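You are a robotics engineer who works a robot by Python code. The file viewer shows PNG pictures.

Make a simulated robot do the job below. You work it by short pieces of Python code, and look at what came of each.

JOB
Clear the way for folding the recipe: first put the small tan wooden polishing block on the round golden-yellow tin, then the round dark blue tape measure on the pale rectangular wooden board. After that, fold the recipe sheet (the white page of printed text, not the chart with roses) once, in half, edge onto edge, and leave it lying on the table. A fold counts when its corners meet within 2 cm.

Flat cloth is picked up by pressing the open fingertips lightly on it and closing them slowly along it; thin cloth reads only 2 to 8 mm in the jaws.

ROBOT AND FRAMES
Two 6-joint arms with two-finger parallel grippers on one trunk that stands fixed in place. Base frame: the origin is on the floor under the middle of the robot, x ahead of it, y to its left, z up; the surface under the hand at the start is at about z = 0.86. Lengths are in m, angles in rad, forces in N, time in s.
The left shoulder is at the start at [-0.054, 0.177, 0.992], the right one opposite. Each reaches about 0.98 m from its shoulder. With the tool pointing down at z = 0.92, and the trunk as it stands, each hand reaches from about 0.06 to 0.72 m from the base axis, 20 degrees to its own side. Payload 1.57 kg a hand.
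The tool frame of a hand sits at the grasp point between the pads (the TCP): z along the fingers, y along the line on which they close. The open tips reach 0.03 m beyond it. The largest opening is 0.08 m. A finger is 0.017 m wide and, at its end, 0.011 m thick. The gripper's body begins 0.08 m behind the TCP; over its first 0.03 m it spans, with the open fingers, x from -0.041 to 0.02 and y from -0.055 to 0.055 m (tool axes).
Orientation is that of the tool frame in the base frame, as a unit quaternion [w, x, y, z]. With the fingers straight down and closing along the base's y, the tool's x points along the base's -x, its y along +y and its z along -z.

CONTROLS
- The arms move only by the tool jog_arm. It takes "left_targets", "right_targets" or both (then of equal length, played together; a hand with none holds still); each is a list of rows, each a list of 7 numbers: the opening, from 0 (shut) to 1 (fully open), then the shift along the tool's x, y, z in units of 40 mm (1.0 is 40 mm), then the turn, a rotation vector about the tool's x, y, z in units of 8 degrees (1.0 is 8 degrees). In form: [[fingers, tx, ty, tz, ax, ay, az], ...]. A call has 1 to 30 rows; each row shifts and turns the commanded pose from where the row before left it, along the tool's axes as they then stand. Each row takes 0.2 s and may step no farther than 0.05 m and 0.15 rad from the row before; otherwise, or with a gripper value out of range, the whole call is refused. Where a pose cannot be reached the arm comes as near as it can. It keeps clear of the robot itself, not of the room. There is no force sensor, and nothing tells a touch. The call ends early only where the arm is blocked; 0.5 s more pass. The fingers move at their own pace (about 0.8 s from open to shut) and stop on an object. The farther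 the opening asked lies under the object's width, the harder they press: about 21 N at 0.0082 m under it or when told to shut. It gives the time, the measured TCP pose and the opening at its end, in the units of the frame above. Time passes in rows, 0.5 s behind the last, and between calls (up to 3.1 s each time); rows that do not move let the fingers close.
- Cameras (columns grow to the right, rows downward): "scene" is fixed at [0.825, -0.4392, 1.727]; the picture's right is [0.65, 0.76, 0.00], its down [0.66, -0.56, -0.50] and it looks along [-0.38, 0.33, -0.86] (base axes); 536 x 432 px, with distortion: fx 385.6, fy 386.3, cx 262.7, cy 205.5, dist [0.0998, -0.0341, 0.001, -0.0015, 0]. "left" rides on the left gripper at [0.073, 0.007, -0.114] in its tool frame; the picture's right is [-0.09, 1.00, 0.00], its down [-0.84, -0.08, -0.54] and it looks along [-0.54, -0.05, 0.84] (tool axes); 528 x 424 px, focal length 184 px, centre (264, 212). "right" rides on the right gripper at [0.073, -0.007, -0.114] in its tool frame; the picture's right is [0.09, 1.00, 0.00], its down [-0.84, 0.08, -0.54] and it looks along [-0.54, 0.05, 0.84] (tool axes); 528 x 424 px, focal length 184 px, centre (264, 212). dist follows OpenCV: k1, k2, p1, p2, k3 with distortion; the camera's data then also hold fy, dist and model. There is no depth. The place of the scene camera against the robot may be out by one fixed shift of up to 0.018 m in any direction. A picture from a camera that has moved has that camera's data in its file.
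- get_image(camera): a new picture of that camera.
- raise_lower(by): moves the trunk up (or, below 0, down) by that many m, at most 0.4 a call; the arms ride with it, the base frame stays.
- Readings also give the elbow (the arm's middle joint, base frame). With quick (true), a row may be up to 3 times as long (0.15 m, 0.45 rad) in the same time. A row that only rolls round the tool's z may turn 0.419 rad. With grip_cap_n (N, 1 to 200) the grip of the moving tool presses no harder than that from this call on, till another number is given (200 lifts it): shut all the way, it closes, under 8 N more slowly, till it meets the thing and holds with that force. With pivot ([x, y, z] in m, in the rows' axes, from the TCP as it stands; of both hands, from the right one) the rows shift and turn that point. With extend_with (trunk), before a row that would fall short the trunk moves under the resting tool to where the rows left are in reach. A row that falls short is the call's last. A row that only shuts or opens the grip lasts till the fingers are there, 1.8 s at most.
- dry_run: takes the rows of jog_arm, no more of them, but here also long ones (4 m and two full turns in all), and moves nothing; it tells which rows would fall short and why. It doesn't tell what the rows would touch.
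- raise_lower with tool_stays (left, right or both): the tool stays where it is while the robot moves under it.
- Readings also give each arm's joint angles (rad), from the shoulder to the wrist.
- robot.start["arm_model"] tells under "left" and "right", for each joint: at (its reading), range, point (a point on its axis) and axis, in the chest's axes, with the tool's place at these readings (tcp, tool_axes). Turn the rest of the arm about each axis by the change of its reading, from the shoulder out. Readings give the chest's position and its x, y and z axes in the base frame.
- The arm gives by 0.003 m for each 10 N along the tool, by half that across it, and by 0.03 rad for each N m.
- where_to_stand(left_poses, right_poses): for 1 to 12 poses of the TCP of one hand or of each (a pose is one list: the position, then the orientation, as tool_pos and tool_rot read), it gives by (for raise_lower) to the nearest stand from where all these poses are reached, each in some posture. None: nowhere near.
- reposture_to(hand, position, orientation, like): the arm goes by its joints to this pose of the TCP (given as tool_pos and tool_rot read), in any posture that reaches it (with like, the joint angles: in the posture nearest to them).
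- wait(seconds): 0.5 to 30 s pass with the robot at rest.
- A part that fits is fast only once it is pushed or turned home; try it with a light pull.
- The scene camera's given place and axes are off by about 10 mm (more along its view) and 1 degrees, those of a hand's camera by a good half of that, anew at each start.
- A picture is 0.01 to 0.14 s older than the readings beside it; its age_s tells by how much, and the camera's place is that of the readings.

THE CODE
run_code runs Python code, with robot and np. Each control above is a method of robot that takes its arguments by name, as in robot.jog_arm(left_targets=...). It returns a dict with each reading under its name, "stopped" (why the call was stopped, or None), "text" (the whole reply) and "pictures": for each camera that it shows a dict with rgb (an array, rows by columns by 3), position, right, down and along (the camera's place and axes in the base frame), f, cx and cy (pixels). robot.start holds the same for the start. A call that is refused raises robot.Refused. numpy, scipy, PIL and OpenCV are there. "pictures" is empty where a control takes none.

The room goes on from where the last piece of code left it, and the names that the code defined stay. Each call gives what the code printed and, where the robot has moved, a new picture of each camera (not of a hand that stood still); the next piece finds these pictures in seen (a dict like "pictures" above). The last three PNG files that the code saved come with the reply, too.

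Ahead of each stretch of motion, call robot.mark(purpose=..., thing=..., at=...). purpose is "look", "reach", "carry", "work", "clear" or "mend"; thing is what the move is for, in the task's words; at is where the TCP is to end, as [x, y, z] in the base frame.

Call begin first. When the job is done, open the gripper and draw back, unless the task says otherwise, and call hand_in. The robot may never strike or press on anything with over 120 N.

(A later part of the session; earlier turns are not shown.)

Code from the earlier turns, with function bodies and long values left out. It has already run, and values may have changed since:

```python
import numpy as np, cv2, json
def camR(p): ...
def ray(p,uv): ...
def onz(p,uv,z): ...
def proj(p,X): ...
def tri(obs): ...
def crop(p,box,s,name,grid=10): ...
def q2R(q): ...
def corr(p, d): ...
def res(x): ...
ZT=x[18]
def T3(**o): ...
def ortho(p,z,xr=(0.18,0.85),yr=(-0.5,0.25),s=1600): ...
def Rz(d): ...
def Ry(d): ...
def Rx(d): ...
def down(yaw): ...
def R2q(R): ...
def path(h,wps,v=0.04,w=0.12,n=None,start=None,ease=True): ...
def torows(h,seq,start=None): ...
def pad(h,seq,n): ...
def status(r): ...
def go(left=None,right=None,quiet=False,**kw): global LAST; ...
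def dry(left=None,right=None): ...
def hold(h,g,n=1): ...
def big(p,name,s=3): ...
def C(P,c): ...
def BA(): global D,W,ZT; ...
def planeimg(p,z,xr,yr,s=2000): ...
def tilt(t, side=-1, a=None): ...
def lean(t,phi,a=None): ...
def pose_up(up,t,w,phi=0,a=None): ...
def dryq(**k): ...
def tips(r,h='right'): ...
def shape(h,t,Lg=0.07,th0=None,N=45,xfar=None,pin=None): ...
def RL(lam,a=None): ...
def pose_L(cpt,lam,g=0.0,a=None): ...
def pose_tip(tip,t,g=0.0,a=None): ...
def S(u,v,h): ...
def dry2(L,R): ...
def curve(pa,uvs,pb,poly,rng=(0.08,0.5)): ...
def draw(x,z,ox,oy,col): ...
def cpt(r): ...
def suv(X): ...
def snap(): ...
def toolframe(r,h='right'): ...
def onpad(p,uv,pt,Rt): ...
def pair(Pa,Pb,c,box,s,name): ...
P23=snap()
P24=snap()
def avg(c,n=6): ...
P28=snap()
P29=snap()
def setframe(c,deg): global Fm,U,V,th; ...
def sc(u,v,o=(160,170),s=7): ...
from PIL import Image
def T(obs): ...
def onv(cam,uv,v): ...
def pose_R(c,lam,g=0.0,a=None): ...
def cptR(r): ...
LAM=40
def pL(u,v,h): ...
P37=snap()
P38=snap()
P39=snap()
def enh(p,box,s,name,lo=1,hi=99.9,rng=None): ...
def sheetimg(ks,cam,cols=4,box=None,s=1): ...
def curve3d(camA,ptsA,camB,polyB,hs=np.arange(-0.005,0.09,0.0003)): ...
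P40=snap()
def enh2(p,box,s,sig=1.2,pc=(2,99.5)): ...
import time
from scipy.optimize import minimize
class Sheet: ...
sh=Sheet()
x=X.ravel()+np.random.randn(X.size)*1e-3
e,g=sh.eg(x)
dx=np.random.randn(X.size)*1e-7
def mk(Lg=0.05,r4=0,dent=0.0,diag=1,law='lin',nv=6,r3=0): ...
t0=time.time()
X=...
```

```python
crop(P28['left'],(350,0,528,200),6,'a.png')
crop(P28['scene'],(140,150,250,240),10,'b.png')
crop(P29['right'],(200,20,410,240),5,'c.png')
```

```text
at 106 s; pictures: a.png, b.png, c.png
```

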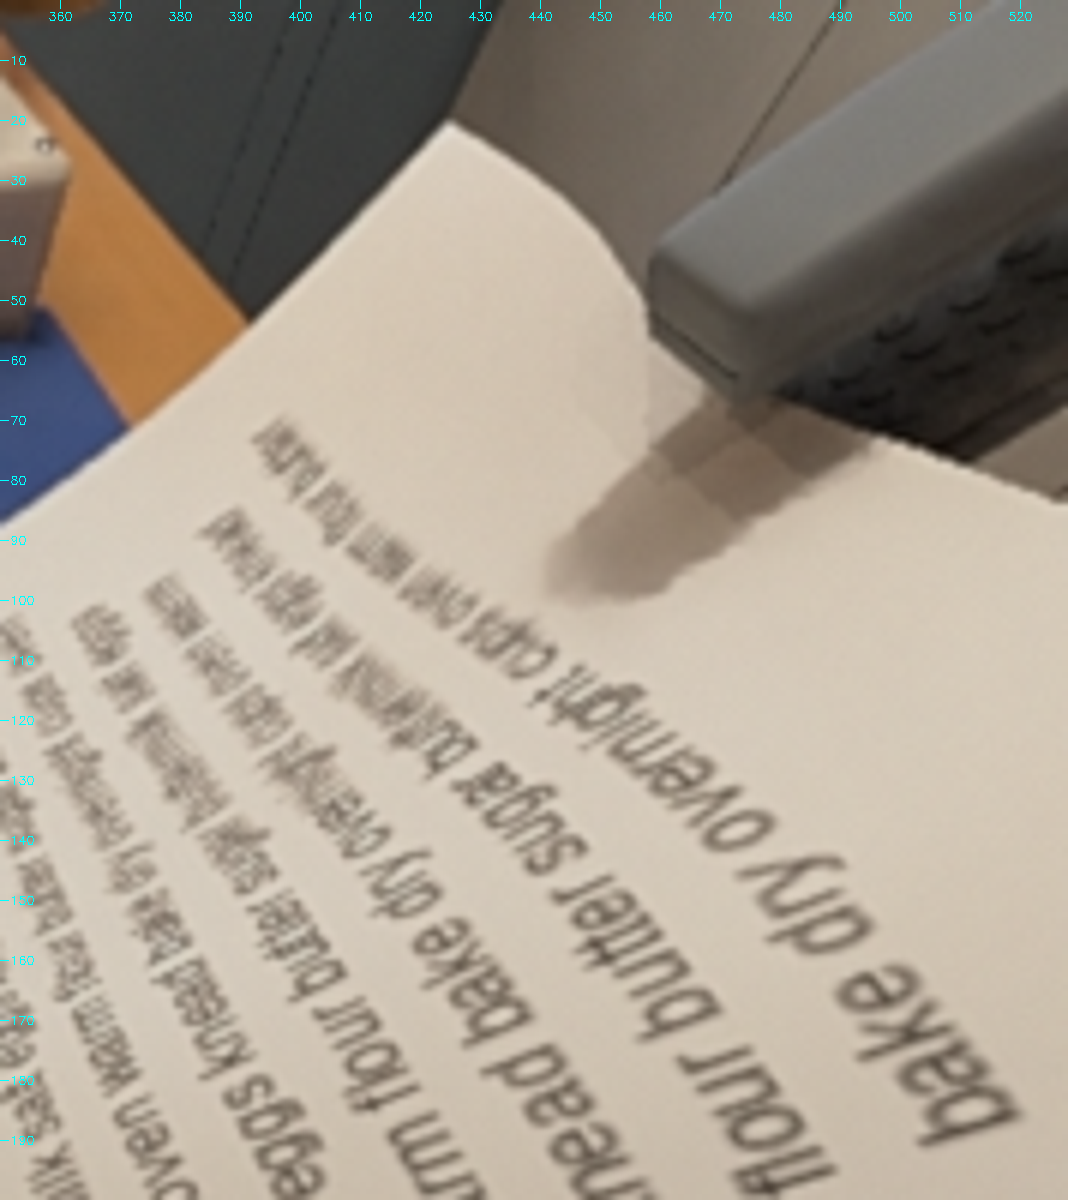

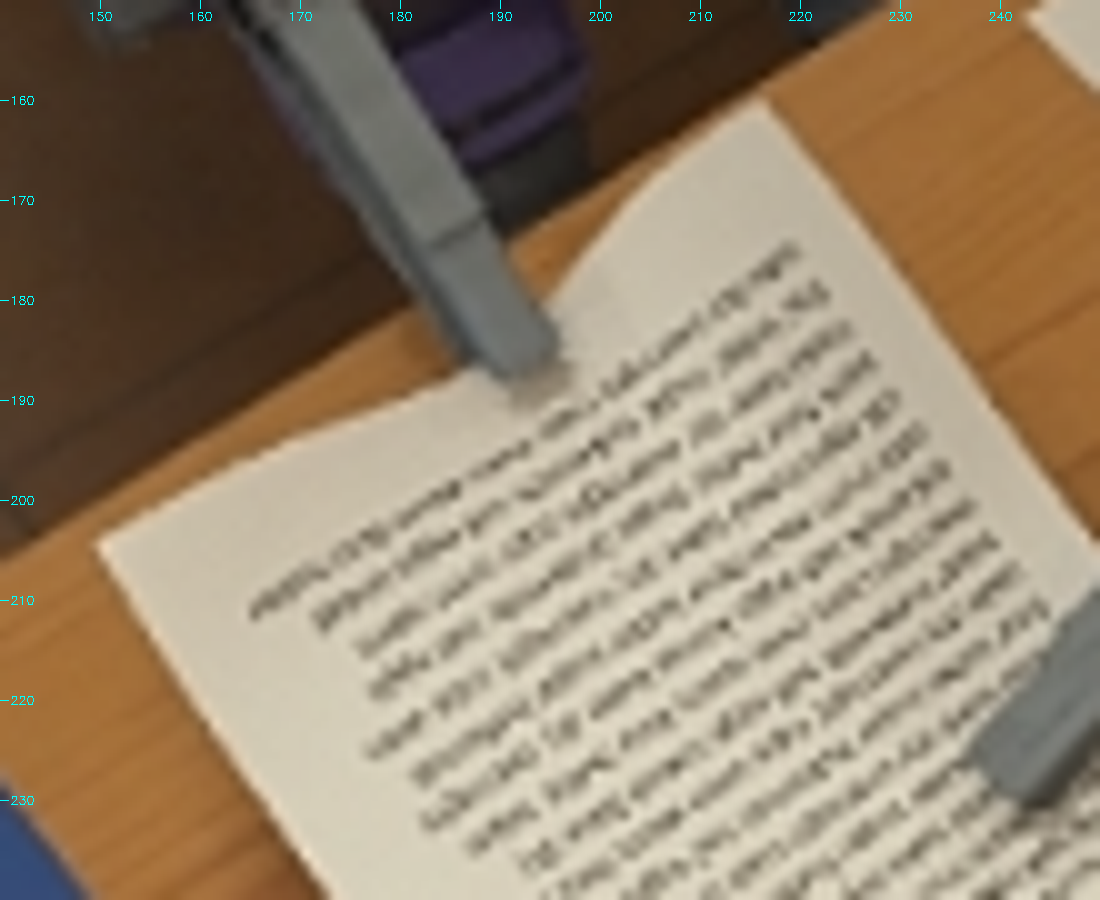

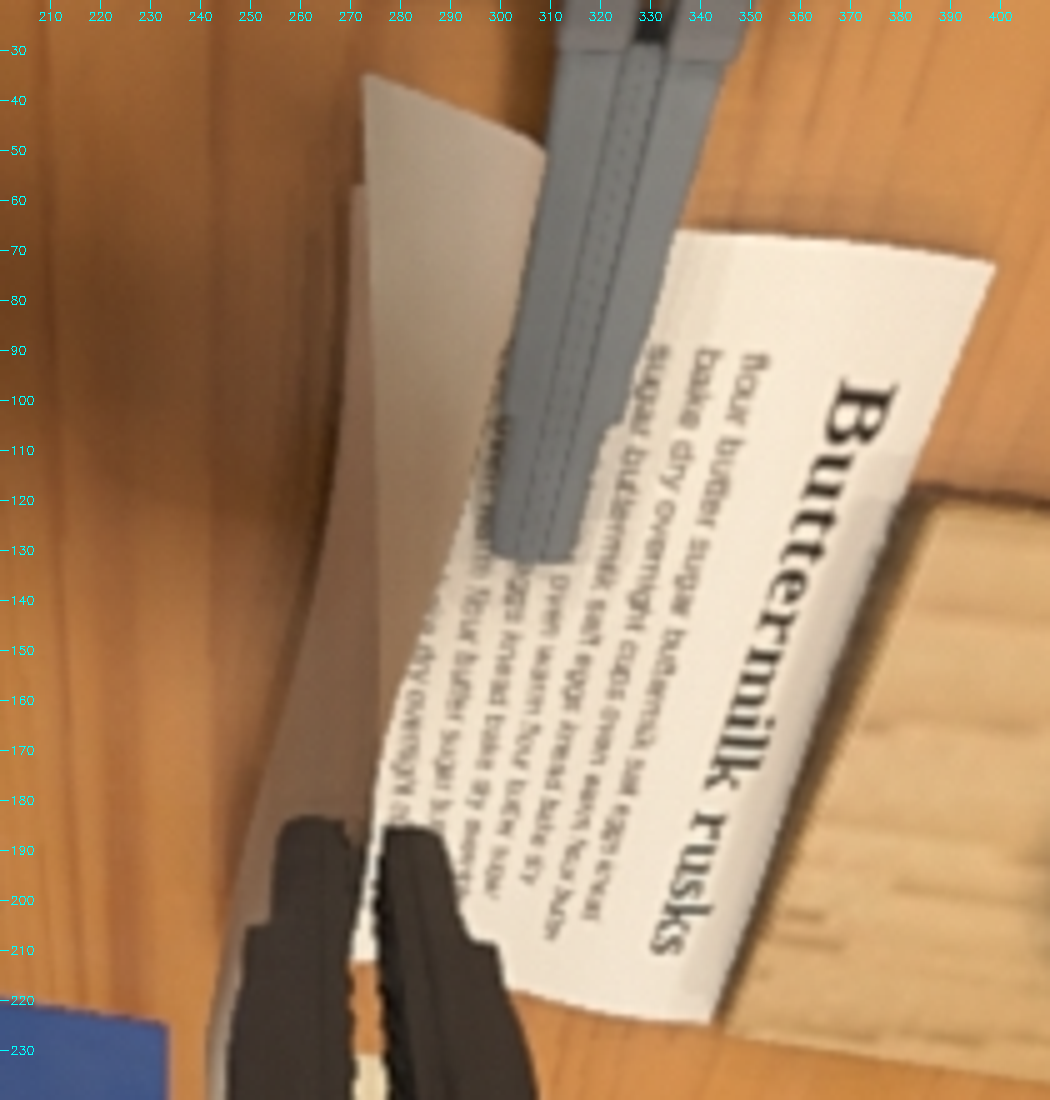

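```python
def pR(u,v,h,lam=None): return pose_R(S(u,v,h),LAM if lam is None else lam)
sl=path('left',[pL(-0.135,0.093,0.06),pL(-0.075,0.075,0.056),pL(-0.045,0.068,0.03)],v=0.025)
sr=path('right',[pR(-0.13,-0.088,0.062),pR(-0.072,-0.066,0.056),pR(-0.043,-0.056,0.03)],n=len(sl))
sl+=path('left',[pL(-0.047,0.068,0.003)],n=4,start=sl[-1])
sr+=path('right',[pR(-0.045,-0.056,0.003)],n=4,start=sr[-1])
print(len(sl),dry2(sl,sr))
robot.mark(purpose='mend',thing='flap of the recipe sheet (slide it back edge onto edge)',at=[float(x) for x in sl[-1][0]])
r=go(left=sl,right=sr)
print(suv(cpt(r)),suv(cptR(r)))
P41=snap()
big(P41['right'],'a.png',2); big(P41['left'],'b.png',2); crop(P41['scene'],(170,180,310,310),7,'c.png')
```

```text
11 every row is in reach
left pos [ 0.5167 -0.1557  0.8877] err [ 0.9  2.1 -1.1] rot err [-0.04  0.   -0.01] w 0.0001 q [-0.279, 0.695, 0.0, 2.04, 0.846, 1.356, 1.571]
right pos [ 0.4935 -0.3105  0.8921] err [ 2.2 -0.3  0.7] rot err [-0.14  0.04 -0.22] w 0.0 q [0.494, 0.597, 0.0, 2.039, 0.73, 1.674, 1.246]
t 109.0 stopped None chest [-0.0834, -0.0007, 0.9979]
[-0.0465  0.0702  0.0019] [-0.0427 -0.056   0.0036]
at 109 s; pictures: scene, right, left, a.png, b.png, c.png
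```

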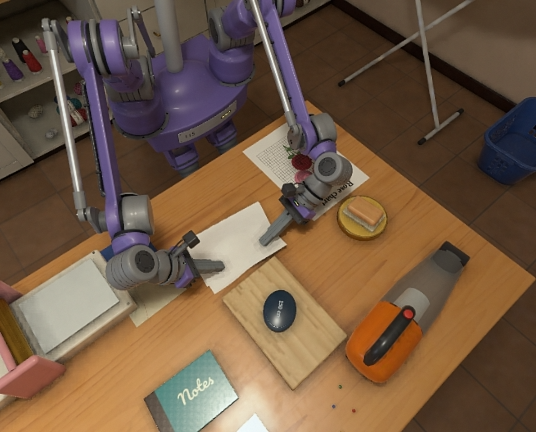

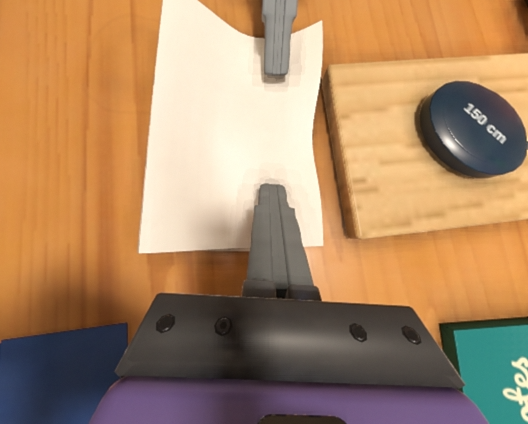

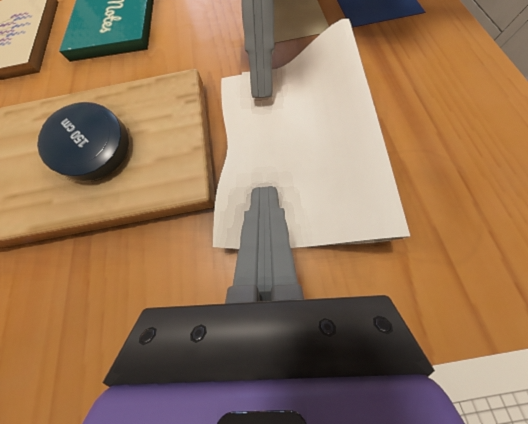

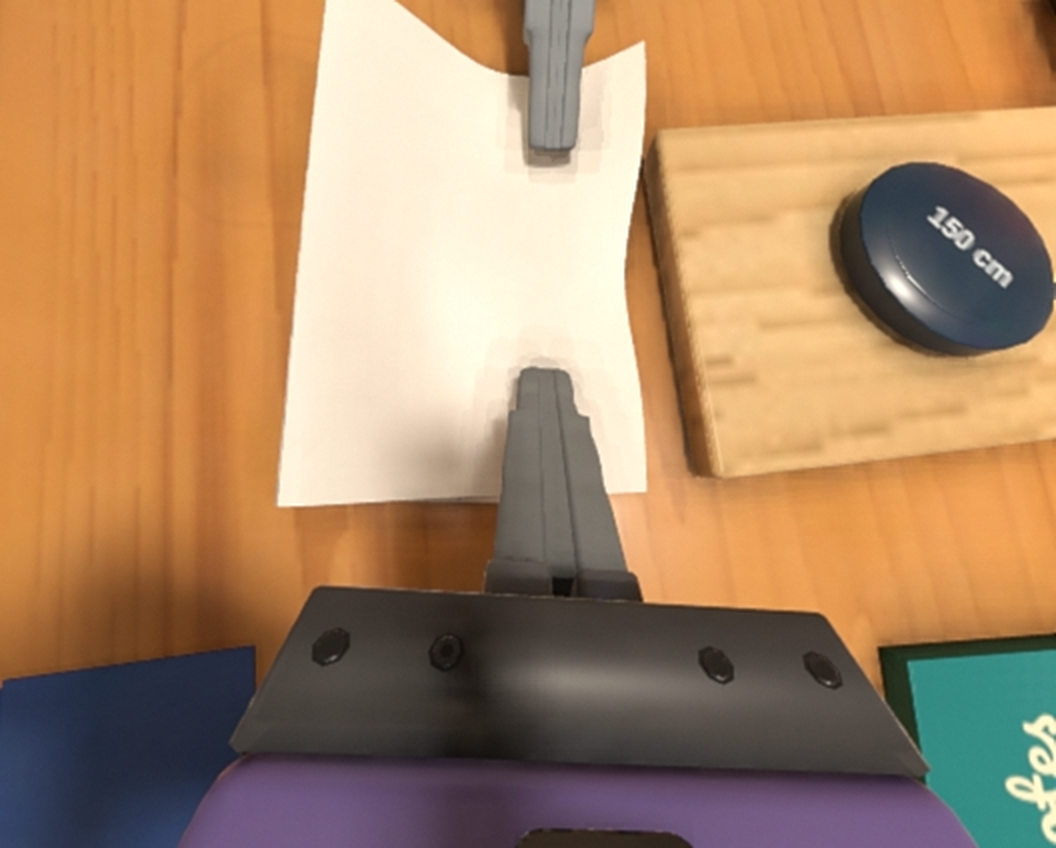

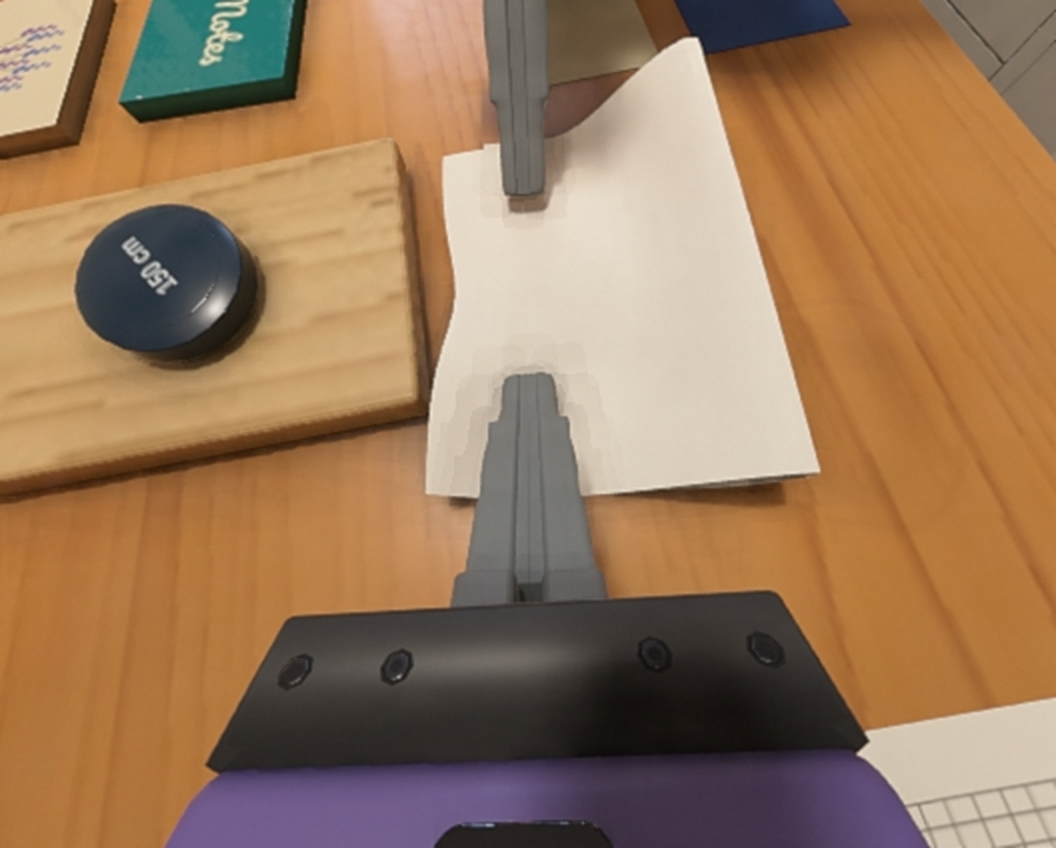

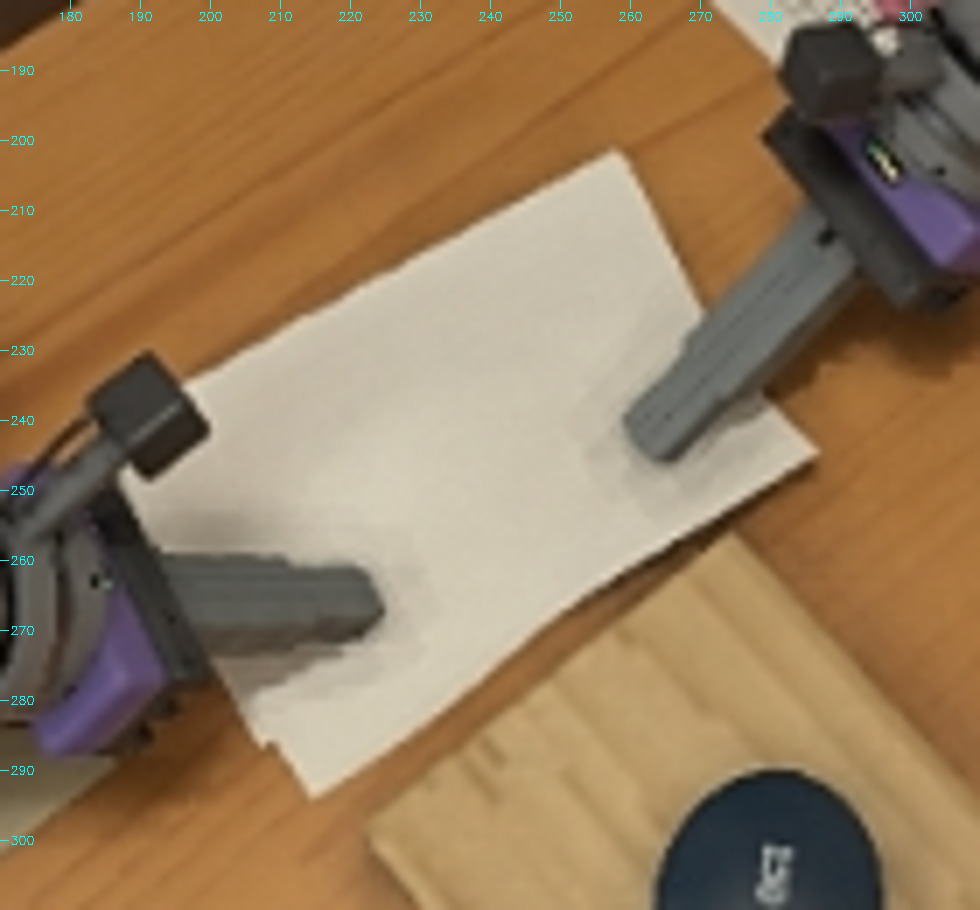

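```python
sl=path('left',[pL(-0.075,0.065,0.003)],n=6)
sr=path('right',[pR(-0.071,-0.059,0.002)],n=6)
r=go(left=sl,right=sr)
print(suv(cpt(r)),suv(cptR(r)))
P42=snap()
big(P42['right'],'a.png',2); big(P42['left'],'b.png',2); crop(P42['scene'],(170,180,310,310),7,'c.png')
```

```text
left pos [ 0.4884 -0.1551  0.8887] err [ 0.6  0.7 -0.1] rot err [-0.04  0.   -0.01] w 0.0001 q [-0.29, 0.628, 0.0, 2.103, 0.845, 1.347, 1.578]
right pos [ 0.4666 -0.3101  0.8906] err [ 1.4 -1.6  0.2] rot err [-0.14  0.04 -0.22] w 0.0 q [0.515, 0.545, 0.0, 2.093, 0.728, 1.686, 1.23]
t 110.5 stopped None chest [-0.0834, -0.0007, 0.9979]
[-0.0745  0.0658  0.0029] [-0.0693 -0.0604  0.0021]
at 111 s; pictures: scene, right, left, a.png, b.png, c.png
```

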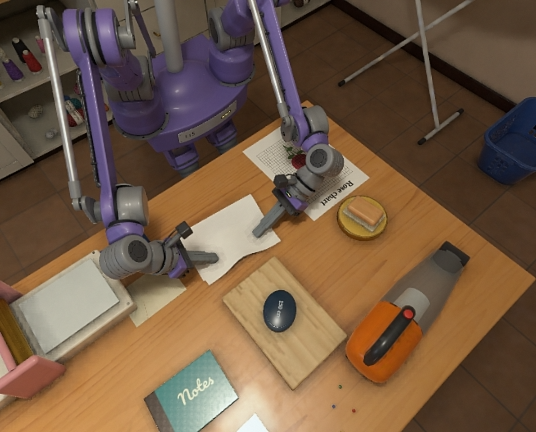

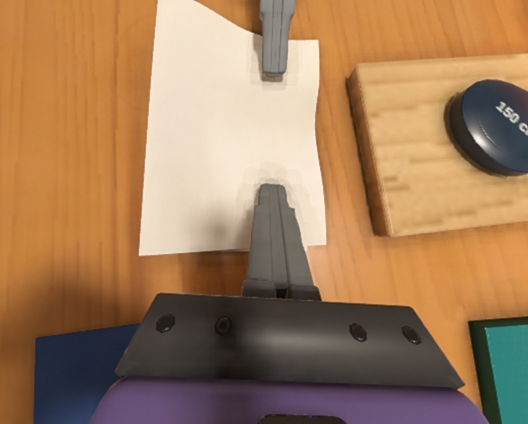

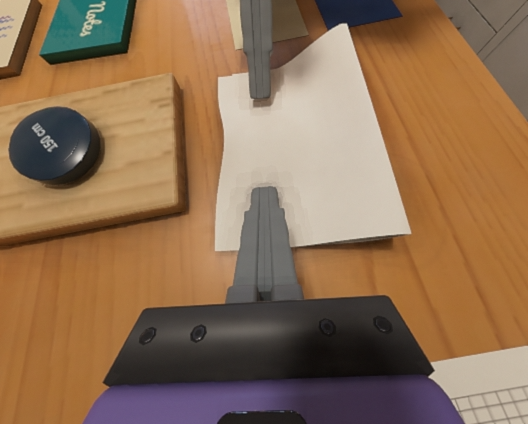

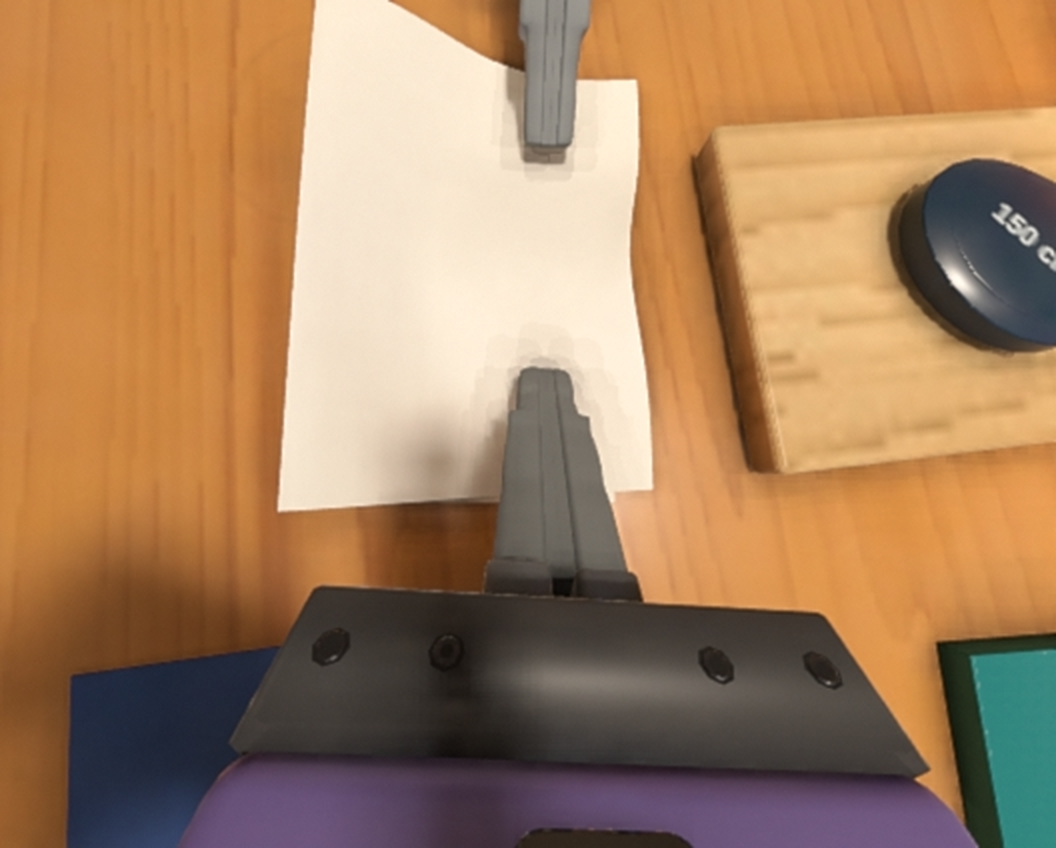

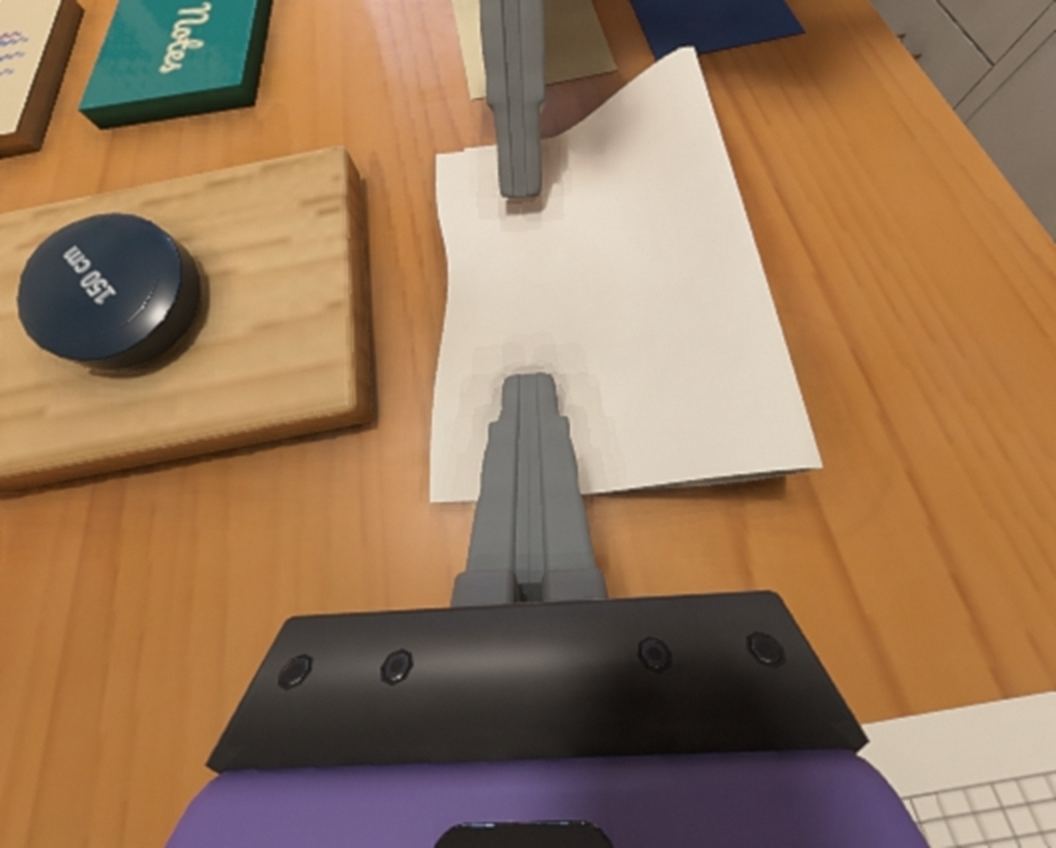

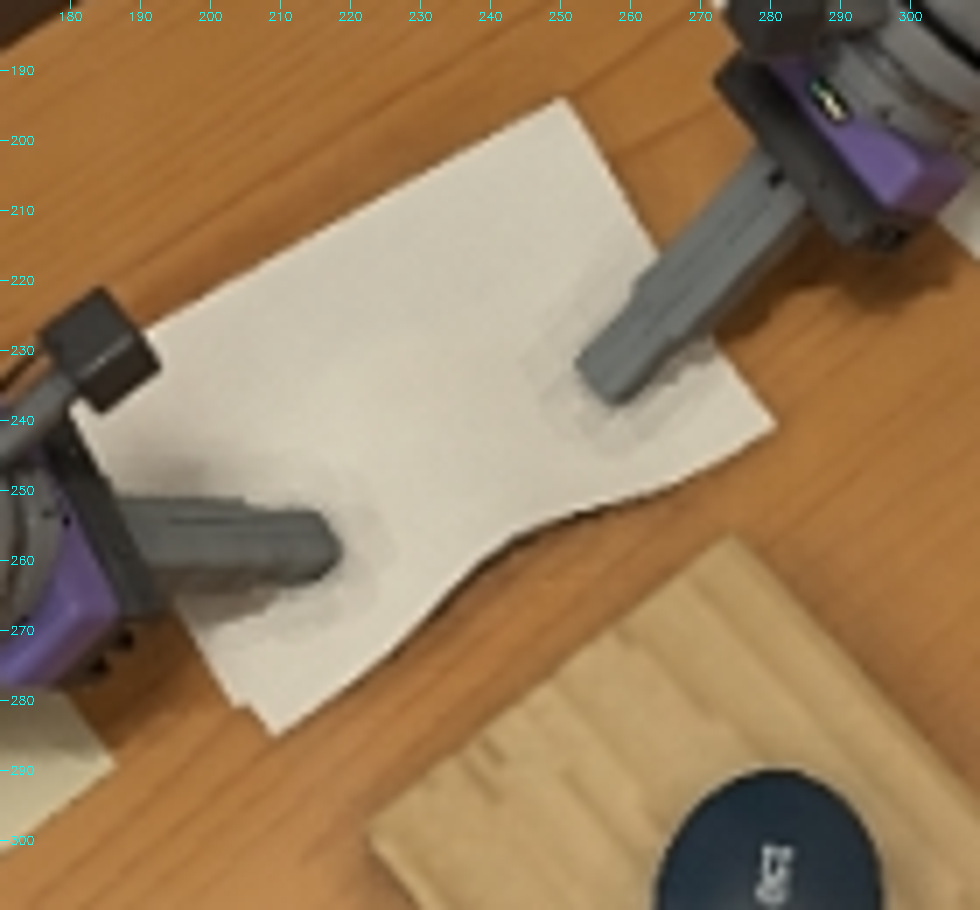

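```python
cl,cr,cs=C(P42,'left'),C(P42,'right'),C(P42,'scene')
crop(P42['left'],(205,10,365,110),7,'a.png'); crop(P42['left'],(205,190,425,270),5,'b.png'); crop(P42['right'],(130,200,340,280),5,'c.png')
print('topL',T([(cl,(215.3,250.8)),(cr,(318.5,40)),(cs,(281,240.6))]))
print('topR',T([(cl,(218.3,77)),(cr,(326.5,244.5)),(cs,(209.5,285.3))]))
print('botR',T([(cl,(232.5,74.3)),(cs,(203.5,280.8))]),suv(onz(cl,(232.5,74.3),ZT+0.001)))
print('foldL',T([(cl,(411,233.3)),(cs,(250.5,193.6))]))
print('foldR',T([(cl,(347,23.5)),(cr,(139,255.5))]))
print('notch',T([(cl,(224,135)),(cr,(315.7,128)),(cs,(243,257.5))]))
```

```text
topL (array([-0.031 ,  0.1093,  0.003 ]), ([array([-1.1, -0.1]), array([-1.2, -0.1]), array([0. , 0.1])],))
topR (array([-0.017 , -0.0938,  0.0016]), ([array([-0.7,  0.2]), array([-0.6,  0.2]), array([-0.1, -0.2])],))
botR (array([-0.0342, -0.101 , -0.0012]), ([array([ 0.2, -0.2]), array([0.1, 0.1])],)) [-0.0346 -0.098   0.0007]
foldL (array([-0.1724,  0.1014,  0.0337]), ([array([1.3, 0.1]), array([0.1, 0.2])],))
foldR (array([-0.156 , -0.1078,  0.0349]), ([array([-0.9,  0.6]), array([-1.5,  0. ])],))
notch (array([-0.0344,  0.0039,  0.0171]), ([array([-1.7,  0.8]), array([-0.3,  1.1]), array([-0.3, -0.6])],))
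at 111 s; pictures: a.png, b.png, c.png
```

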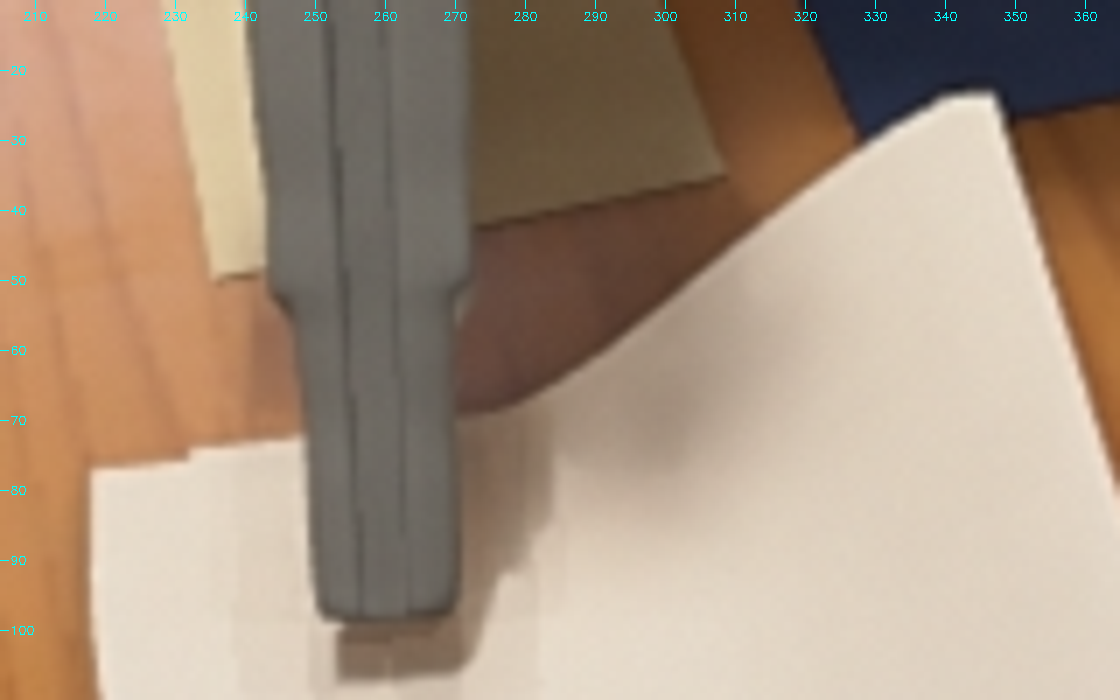

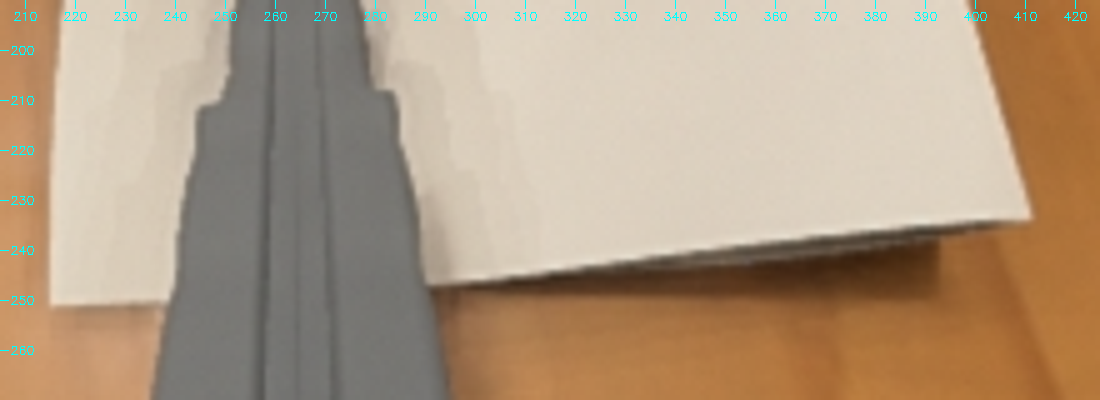

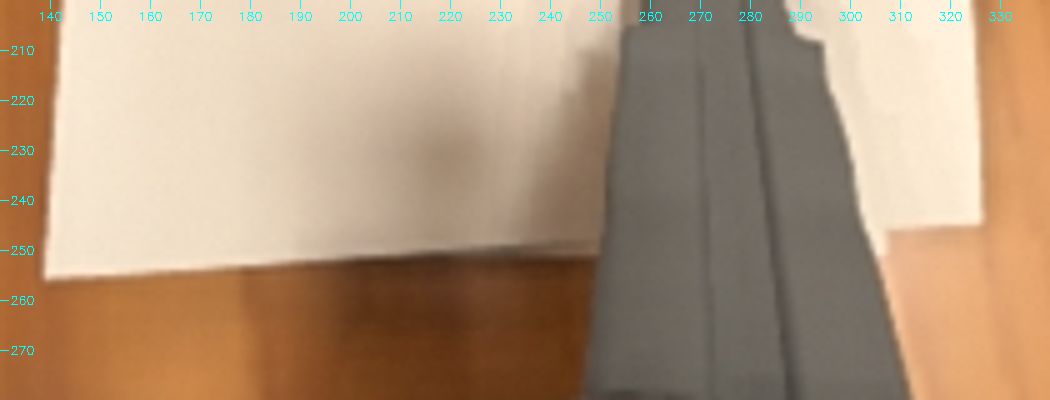

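```python
big(P23['left'],'a.png',2); big(P24['left'],'b.png',2)
crop(P28['left'],(170,0,528,300),3,'c.png')
```

```text
at 111 s; pictures: a.png, b.png, c.png
```

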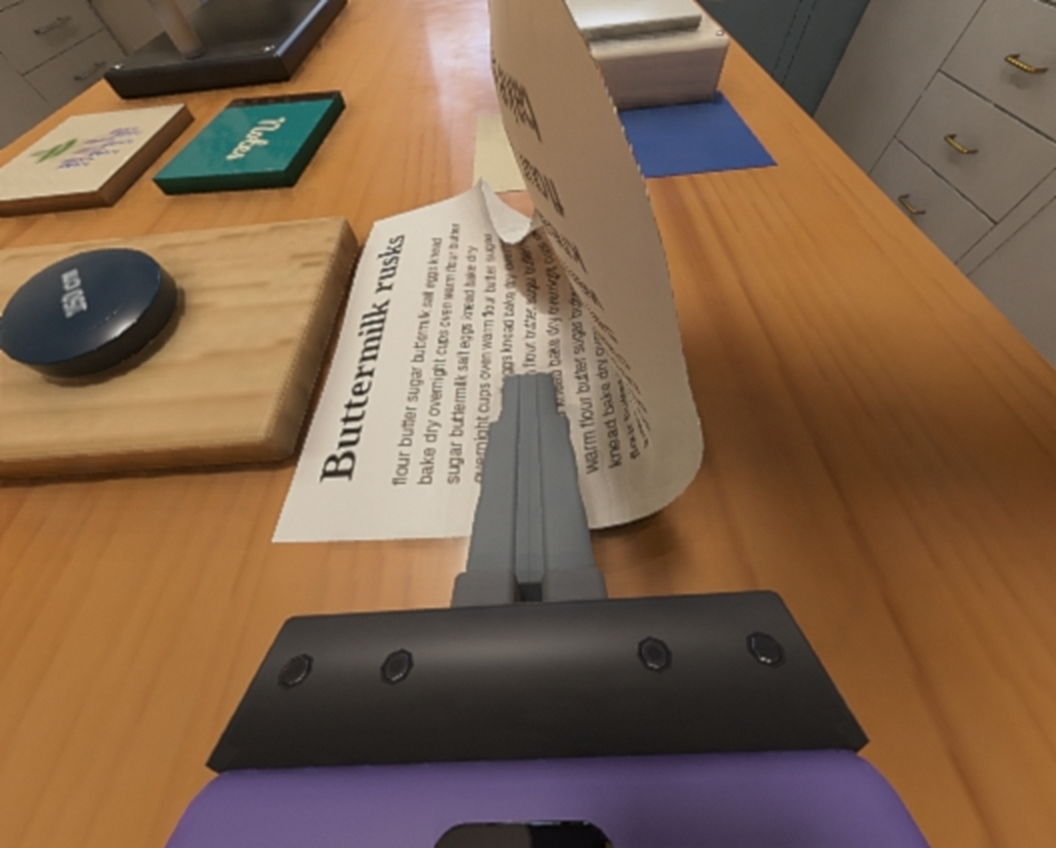

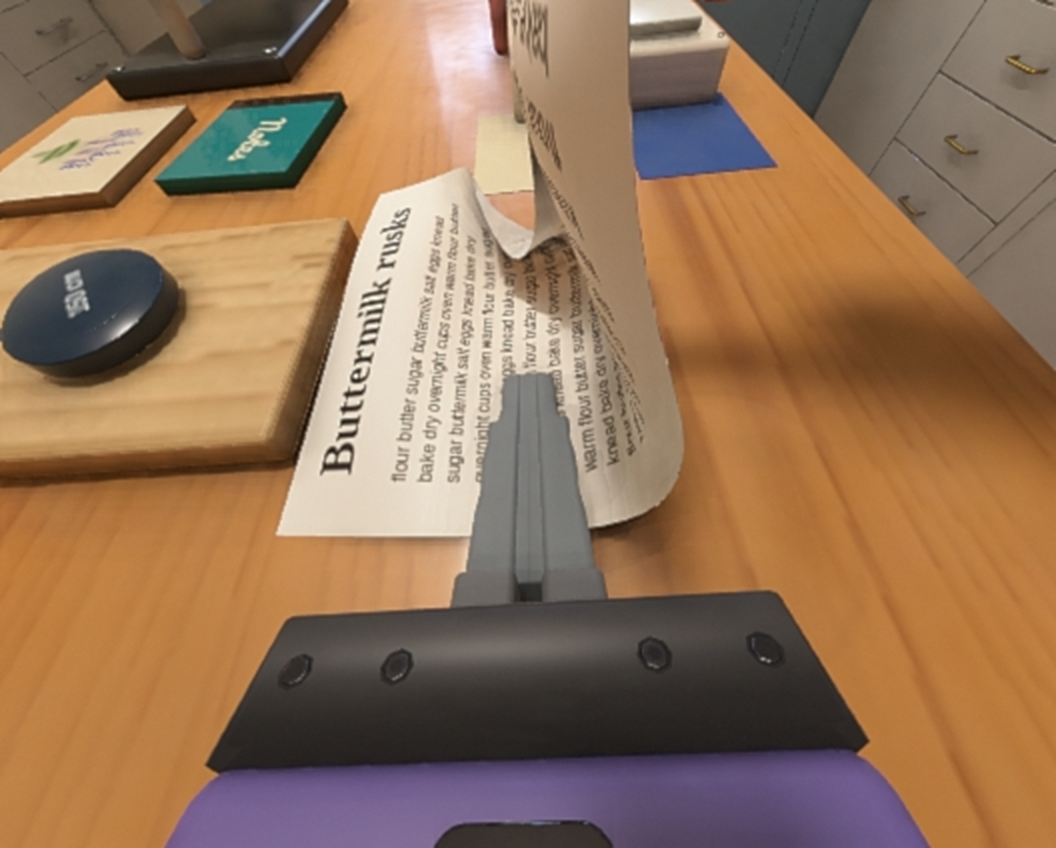

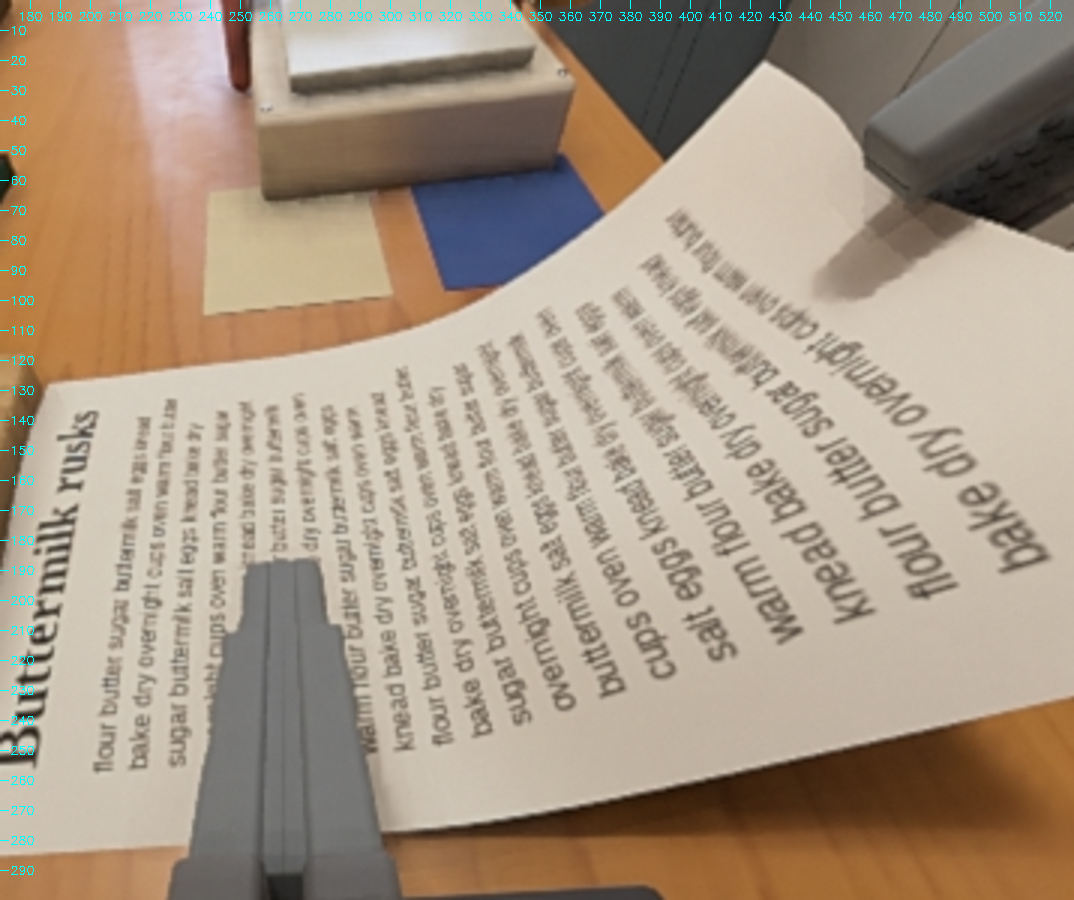

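```python
cl28,cs28=C(P28,'left'),C(P28,'scene')
crop(P28['scene'],(140,150,300,310),6,'a.png')
ptsR=[(186.5,128),(215,125),(245,121),(275,116),(295,112),(315,106),(335,97),(355,85),(375,69),(395,50),(410,35),(425,20.5)]
```

```text
at 111 s; pictures: a.png
```

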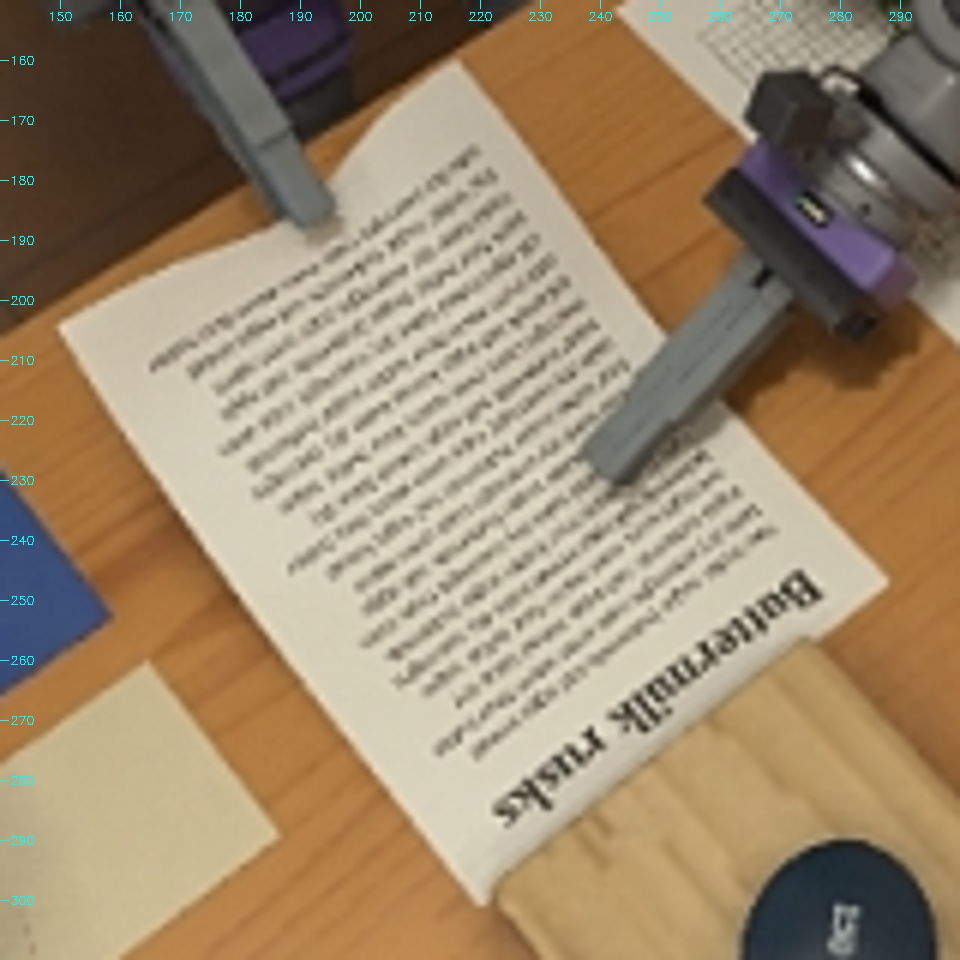

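```python
hs=np.arange(-0.005,0.16,0.0003)
cR=curve3d(cl28,ptsR,cs28,[(220.8,301),(205,281.5),(190,262),(175,241.5),(162,222.5),(149.7,204.3)],hs)
ptsL=[(170,284),(230,282.5),(300,277.5),(340,274),(380,267.5),(420,259),(470,247),(527,232)]
cLf=curve3d(cl28,ptsL,cs28,[(288,246.8),(275,232.5),(260,216),(251,205),(240,191),(228,175),(216.5,159.8)],hs)
for c_ in (cR,cLf):
    d=np.diff(c_[:,:3],axis=0); s_=np.r_[0,np.cumsum(np.linalg.norm(d,axis=1))]
    print(np.c_[c_,s_,np.r_[np.degrees(np.arctan2(d[:,2],-d[:,0])),np.nan]])
```

```text
[[ 0.0275 -0.0875 -0.0005  0.0473  0.     -0.4332]
 [-0.0122 -0.0954 -0.0008  0.1247  0.0405  2.056 ]
 [-0.054  -0.1029  0.0007  0.122   0.0829  4.2108]
 [-0.0947 -0.11    0.0037  0.1538  0.1244  6.515 ]
 [-0.121  -0.1144  0.0067  0.1638  0.1512 12.8531]
 [-0.146  -0.1184  0.0124  0.0321  0.1771 22.2599]
 [-0.1687 -0.1217  0.0217  0.0898  0.2019 30.3727]
 [-0.1887 -0.1252  0.0334  0.0944  0.2253 42.0019]
 [-0.205  -0.1279  0.0481  0.0809  0.2475 48.9813]
 [-0.2183 -0.1308  0.0634  0.05    0.2679 51.8587]
 [-0.2268 -0.1325  0.0742  0.1239  0.2818 51.725 ]
 [-0.2344 -0.1335  0.0838  0.232   0.294      nan]]
[[-0.031   0.1125  0.0019  0.0265  0.     -1.0361]
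 [-0.0808  0.105   0.001   0.0444  0.0503  6.4821]
 [-0.1362  0.0953  0.0073  0.0245  0.107  13.2195]
 [-0.1643  0.0905  0.0139  0.0678  0.1362 23.3287]
 [-0.188   0.0853  0.0241  0.1063  0.1625 31.7712]
 [-0.2068  0.0804  0.0358  0.0358  0.1853 36.9381]
 [-0.2252  0.0752  0.0496  0.0889  0.2088 40.2585]
 [-0.2411  0.0703  0.0631  0.0957  0.2303     nan]]
at 111 s; pictures: none, as the robot has not moved
```

```python
vR=-0.025
sr=path('right',[pR(-0.075,-0.057,0.03),pR(-0.115,-0.04,0.05),pR(-0.148,vR,0.044)],v=0.025)
n0=len(sr)
arc=[(-0.156,0.036),(-0.164,0.031),(-0.173,0.0225),(-0.178,0.012),(-0.179,0.005),(-0.179,0.001)]
sr+=[pR(u,vR,h) for u,h in arc]
sl=[pL(-0.075,0.065,0.004)]*n0+[pL(-0.075+du,0.064,h) for du,h in [(-0.001,0.005),(-0.006,0.005),(-0.012,0.005),(-0.016,0.005),(-0.017,0.004),(-0.017,0.003)]]
print(len(sr),dry2(sl,sr))
robot.mark(purpose='mend',thing='fold of the recipe sheet (close it again)',at=[float(x) for x in sr[-1][0]])
r=go(left=sl,right=sr)
print(suv(cpt(r)),suv(cptR(r)))
P43=snap()
big(P43['right'],'a.png',2); big(P43['left'],'b.png',2); crop(P43['scene'],(160,170,300,300),7,'c.png')
```

```text
13 every row is in reach
left pos [ 0.471  -0.1527  0.8894] err [0.1 1.  0.6] rot err [-0.04  0.   -0.01] w 0.0001 q [-0.293, 0.59, 0.0, 2.14, 0.843, 1.346, 1.58]
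right pos [ 0.3679 -0.2573  0.8893] err [ 2.9 -1.6 -0.1] rot err [ 0.1  -0.08 -0.17] w 0.0 q [0.522, 0.3, 0.0, 2.285, 0.73, 1.693, 1.225]
t 113.5 stopped None chest [-0.0834, -0.0006, 0.998]
[-0.092   0.065   0.0036] [-0.1758 -0.026   0.0009]
at 114 s; pictures: scene, right, left, a.png, b.png, c.png
```

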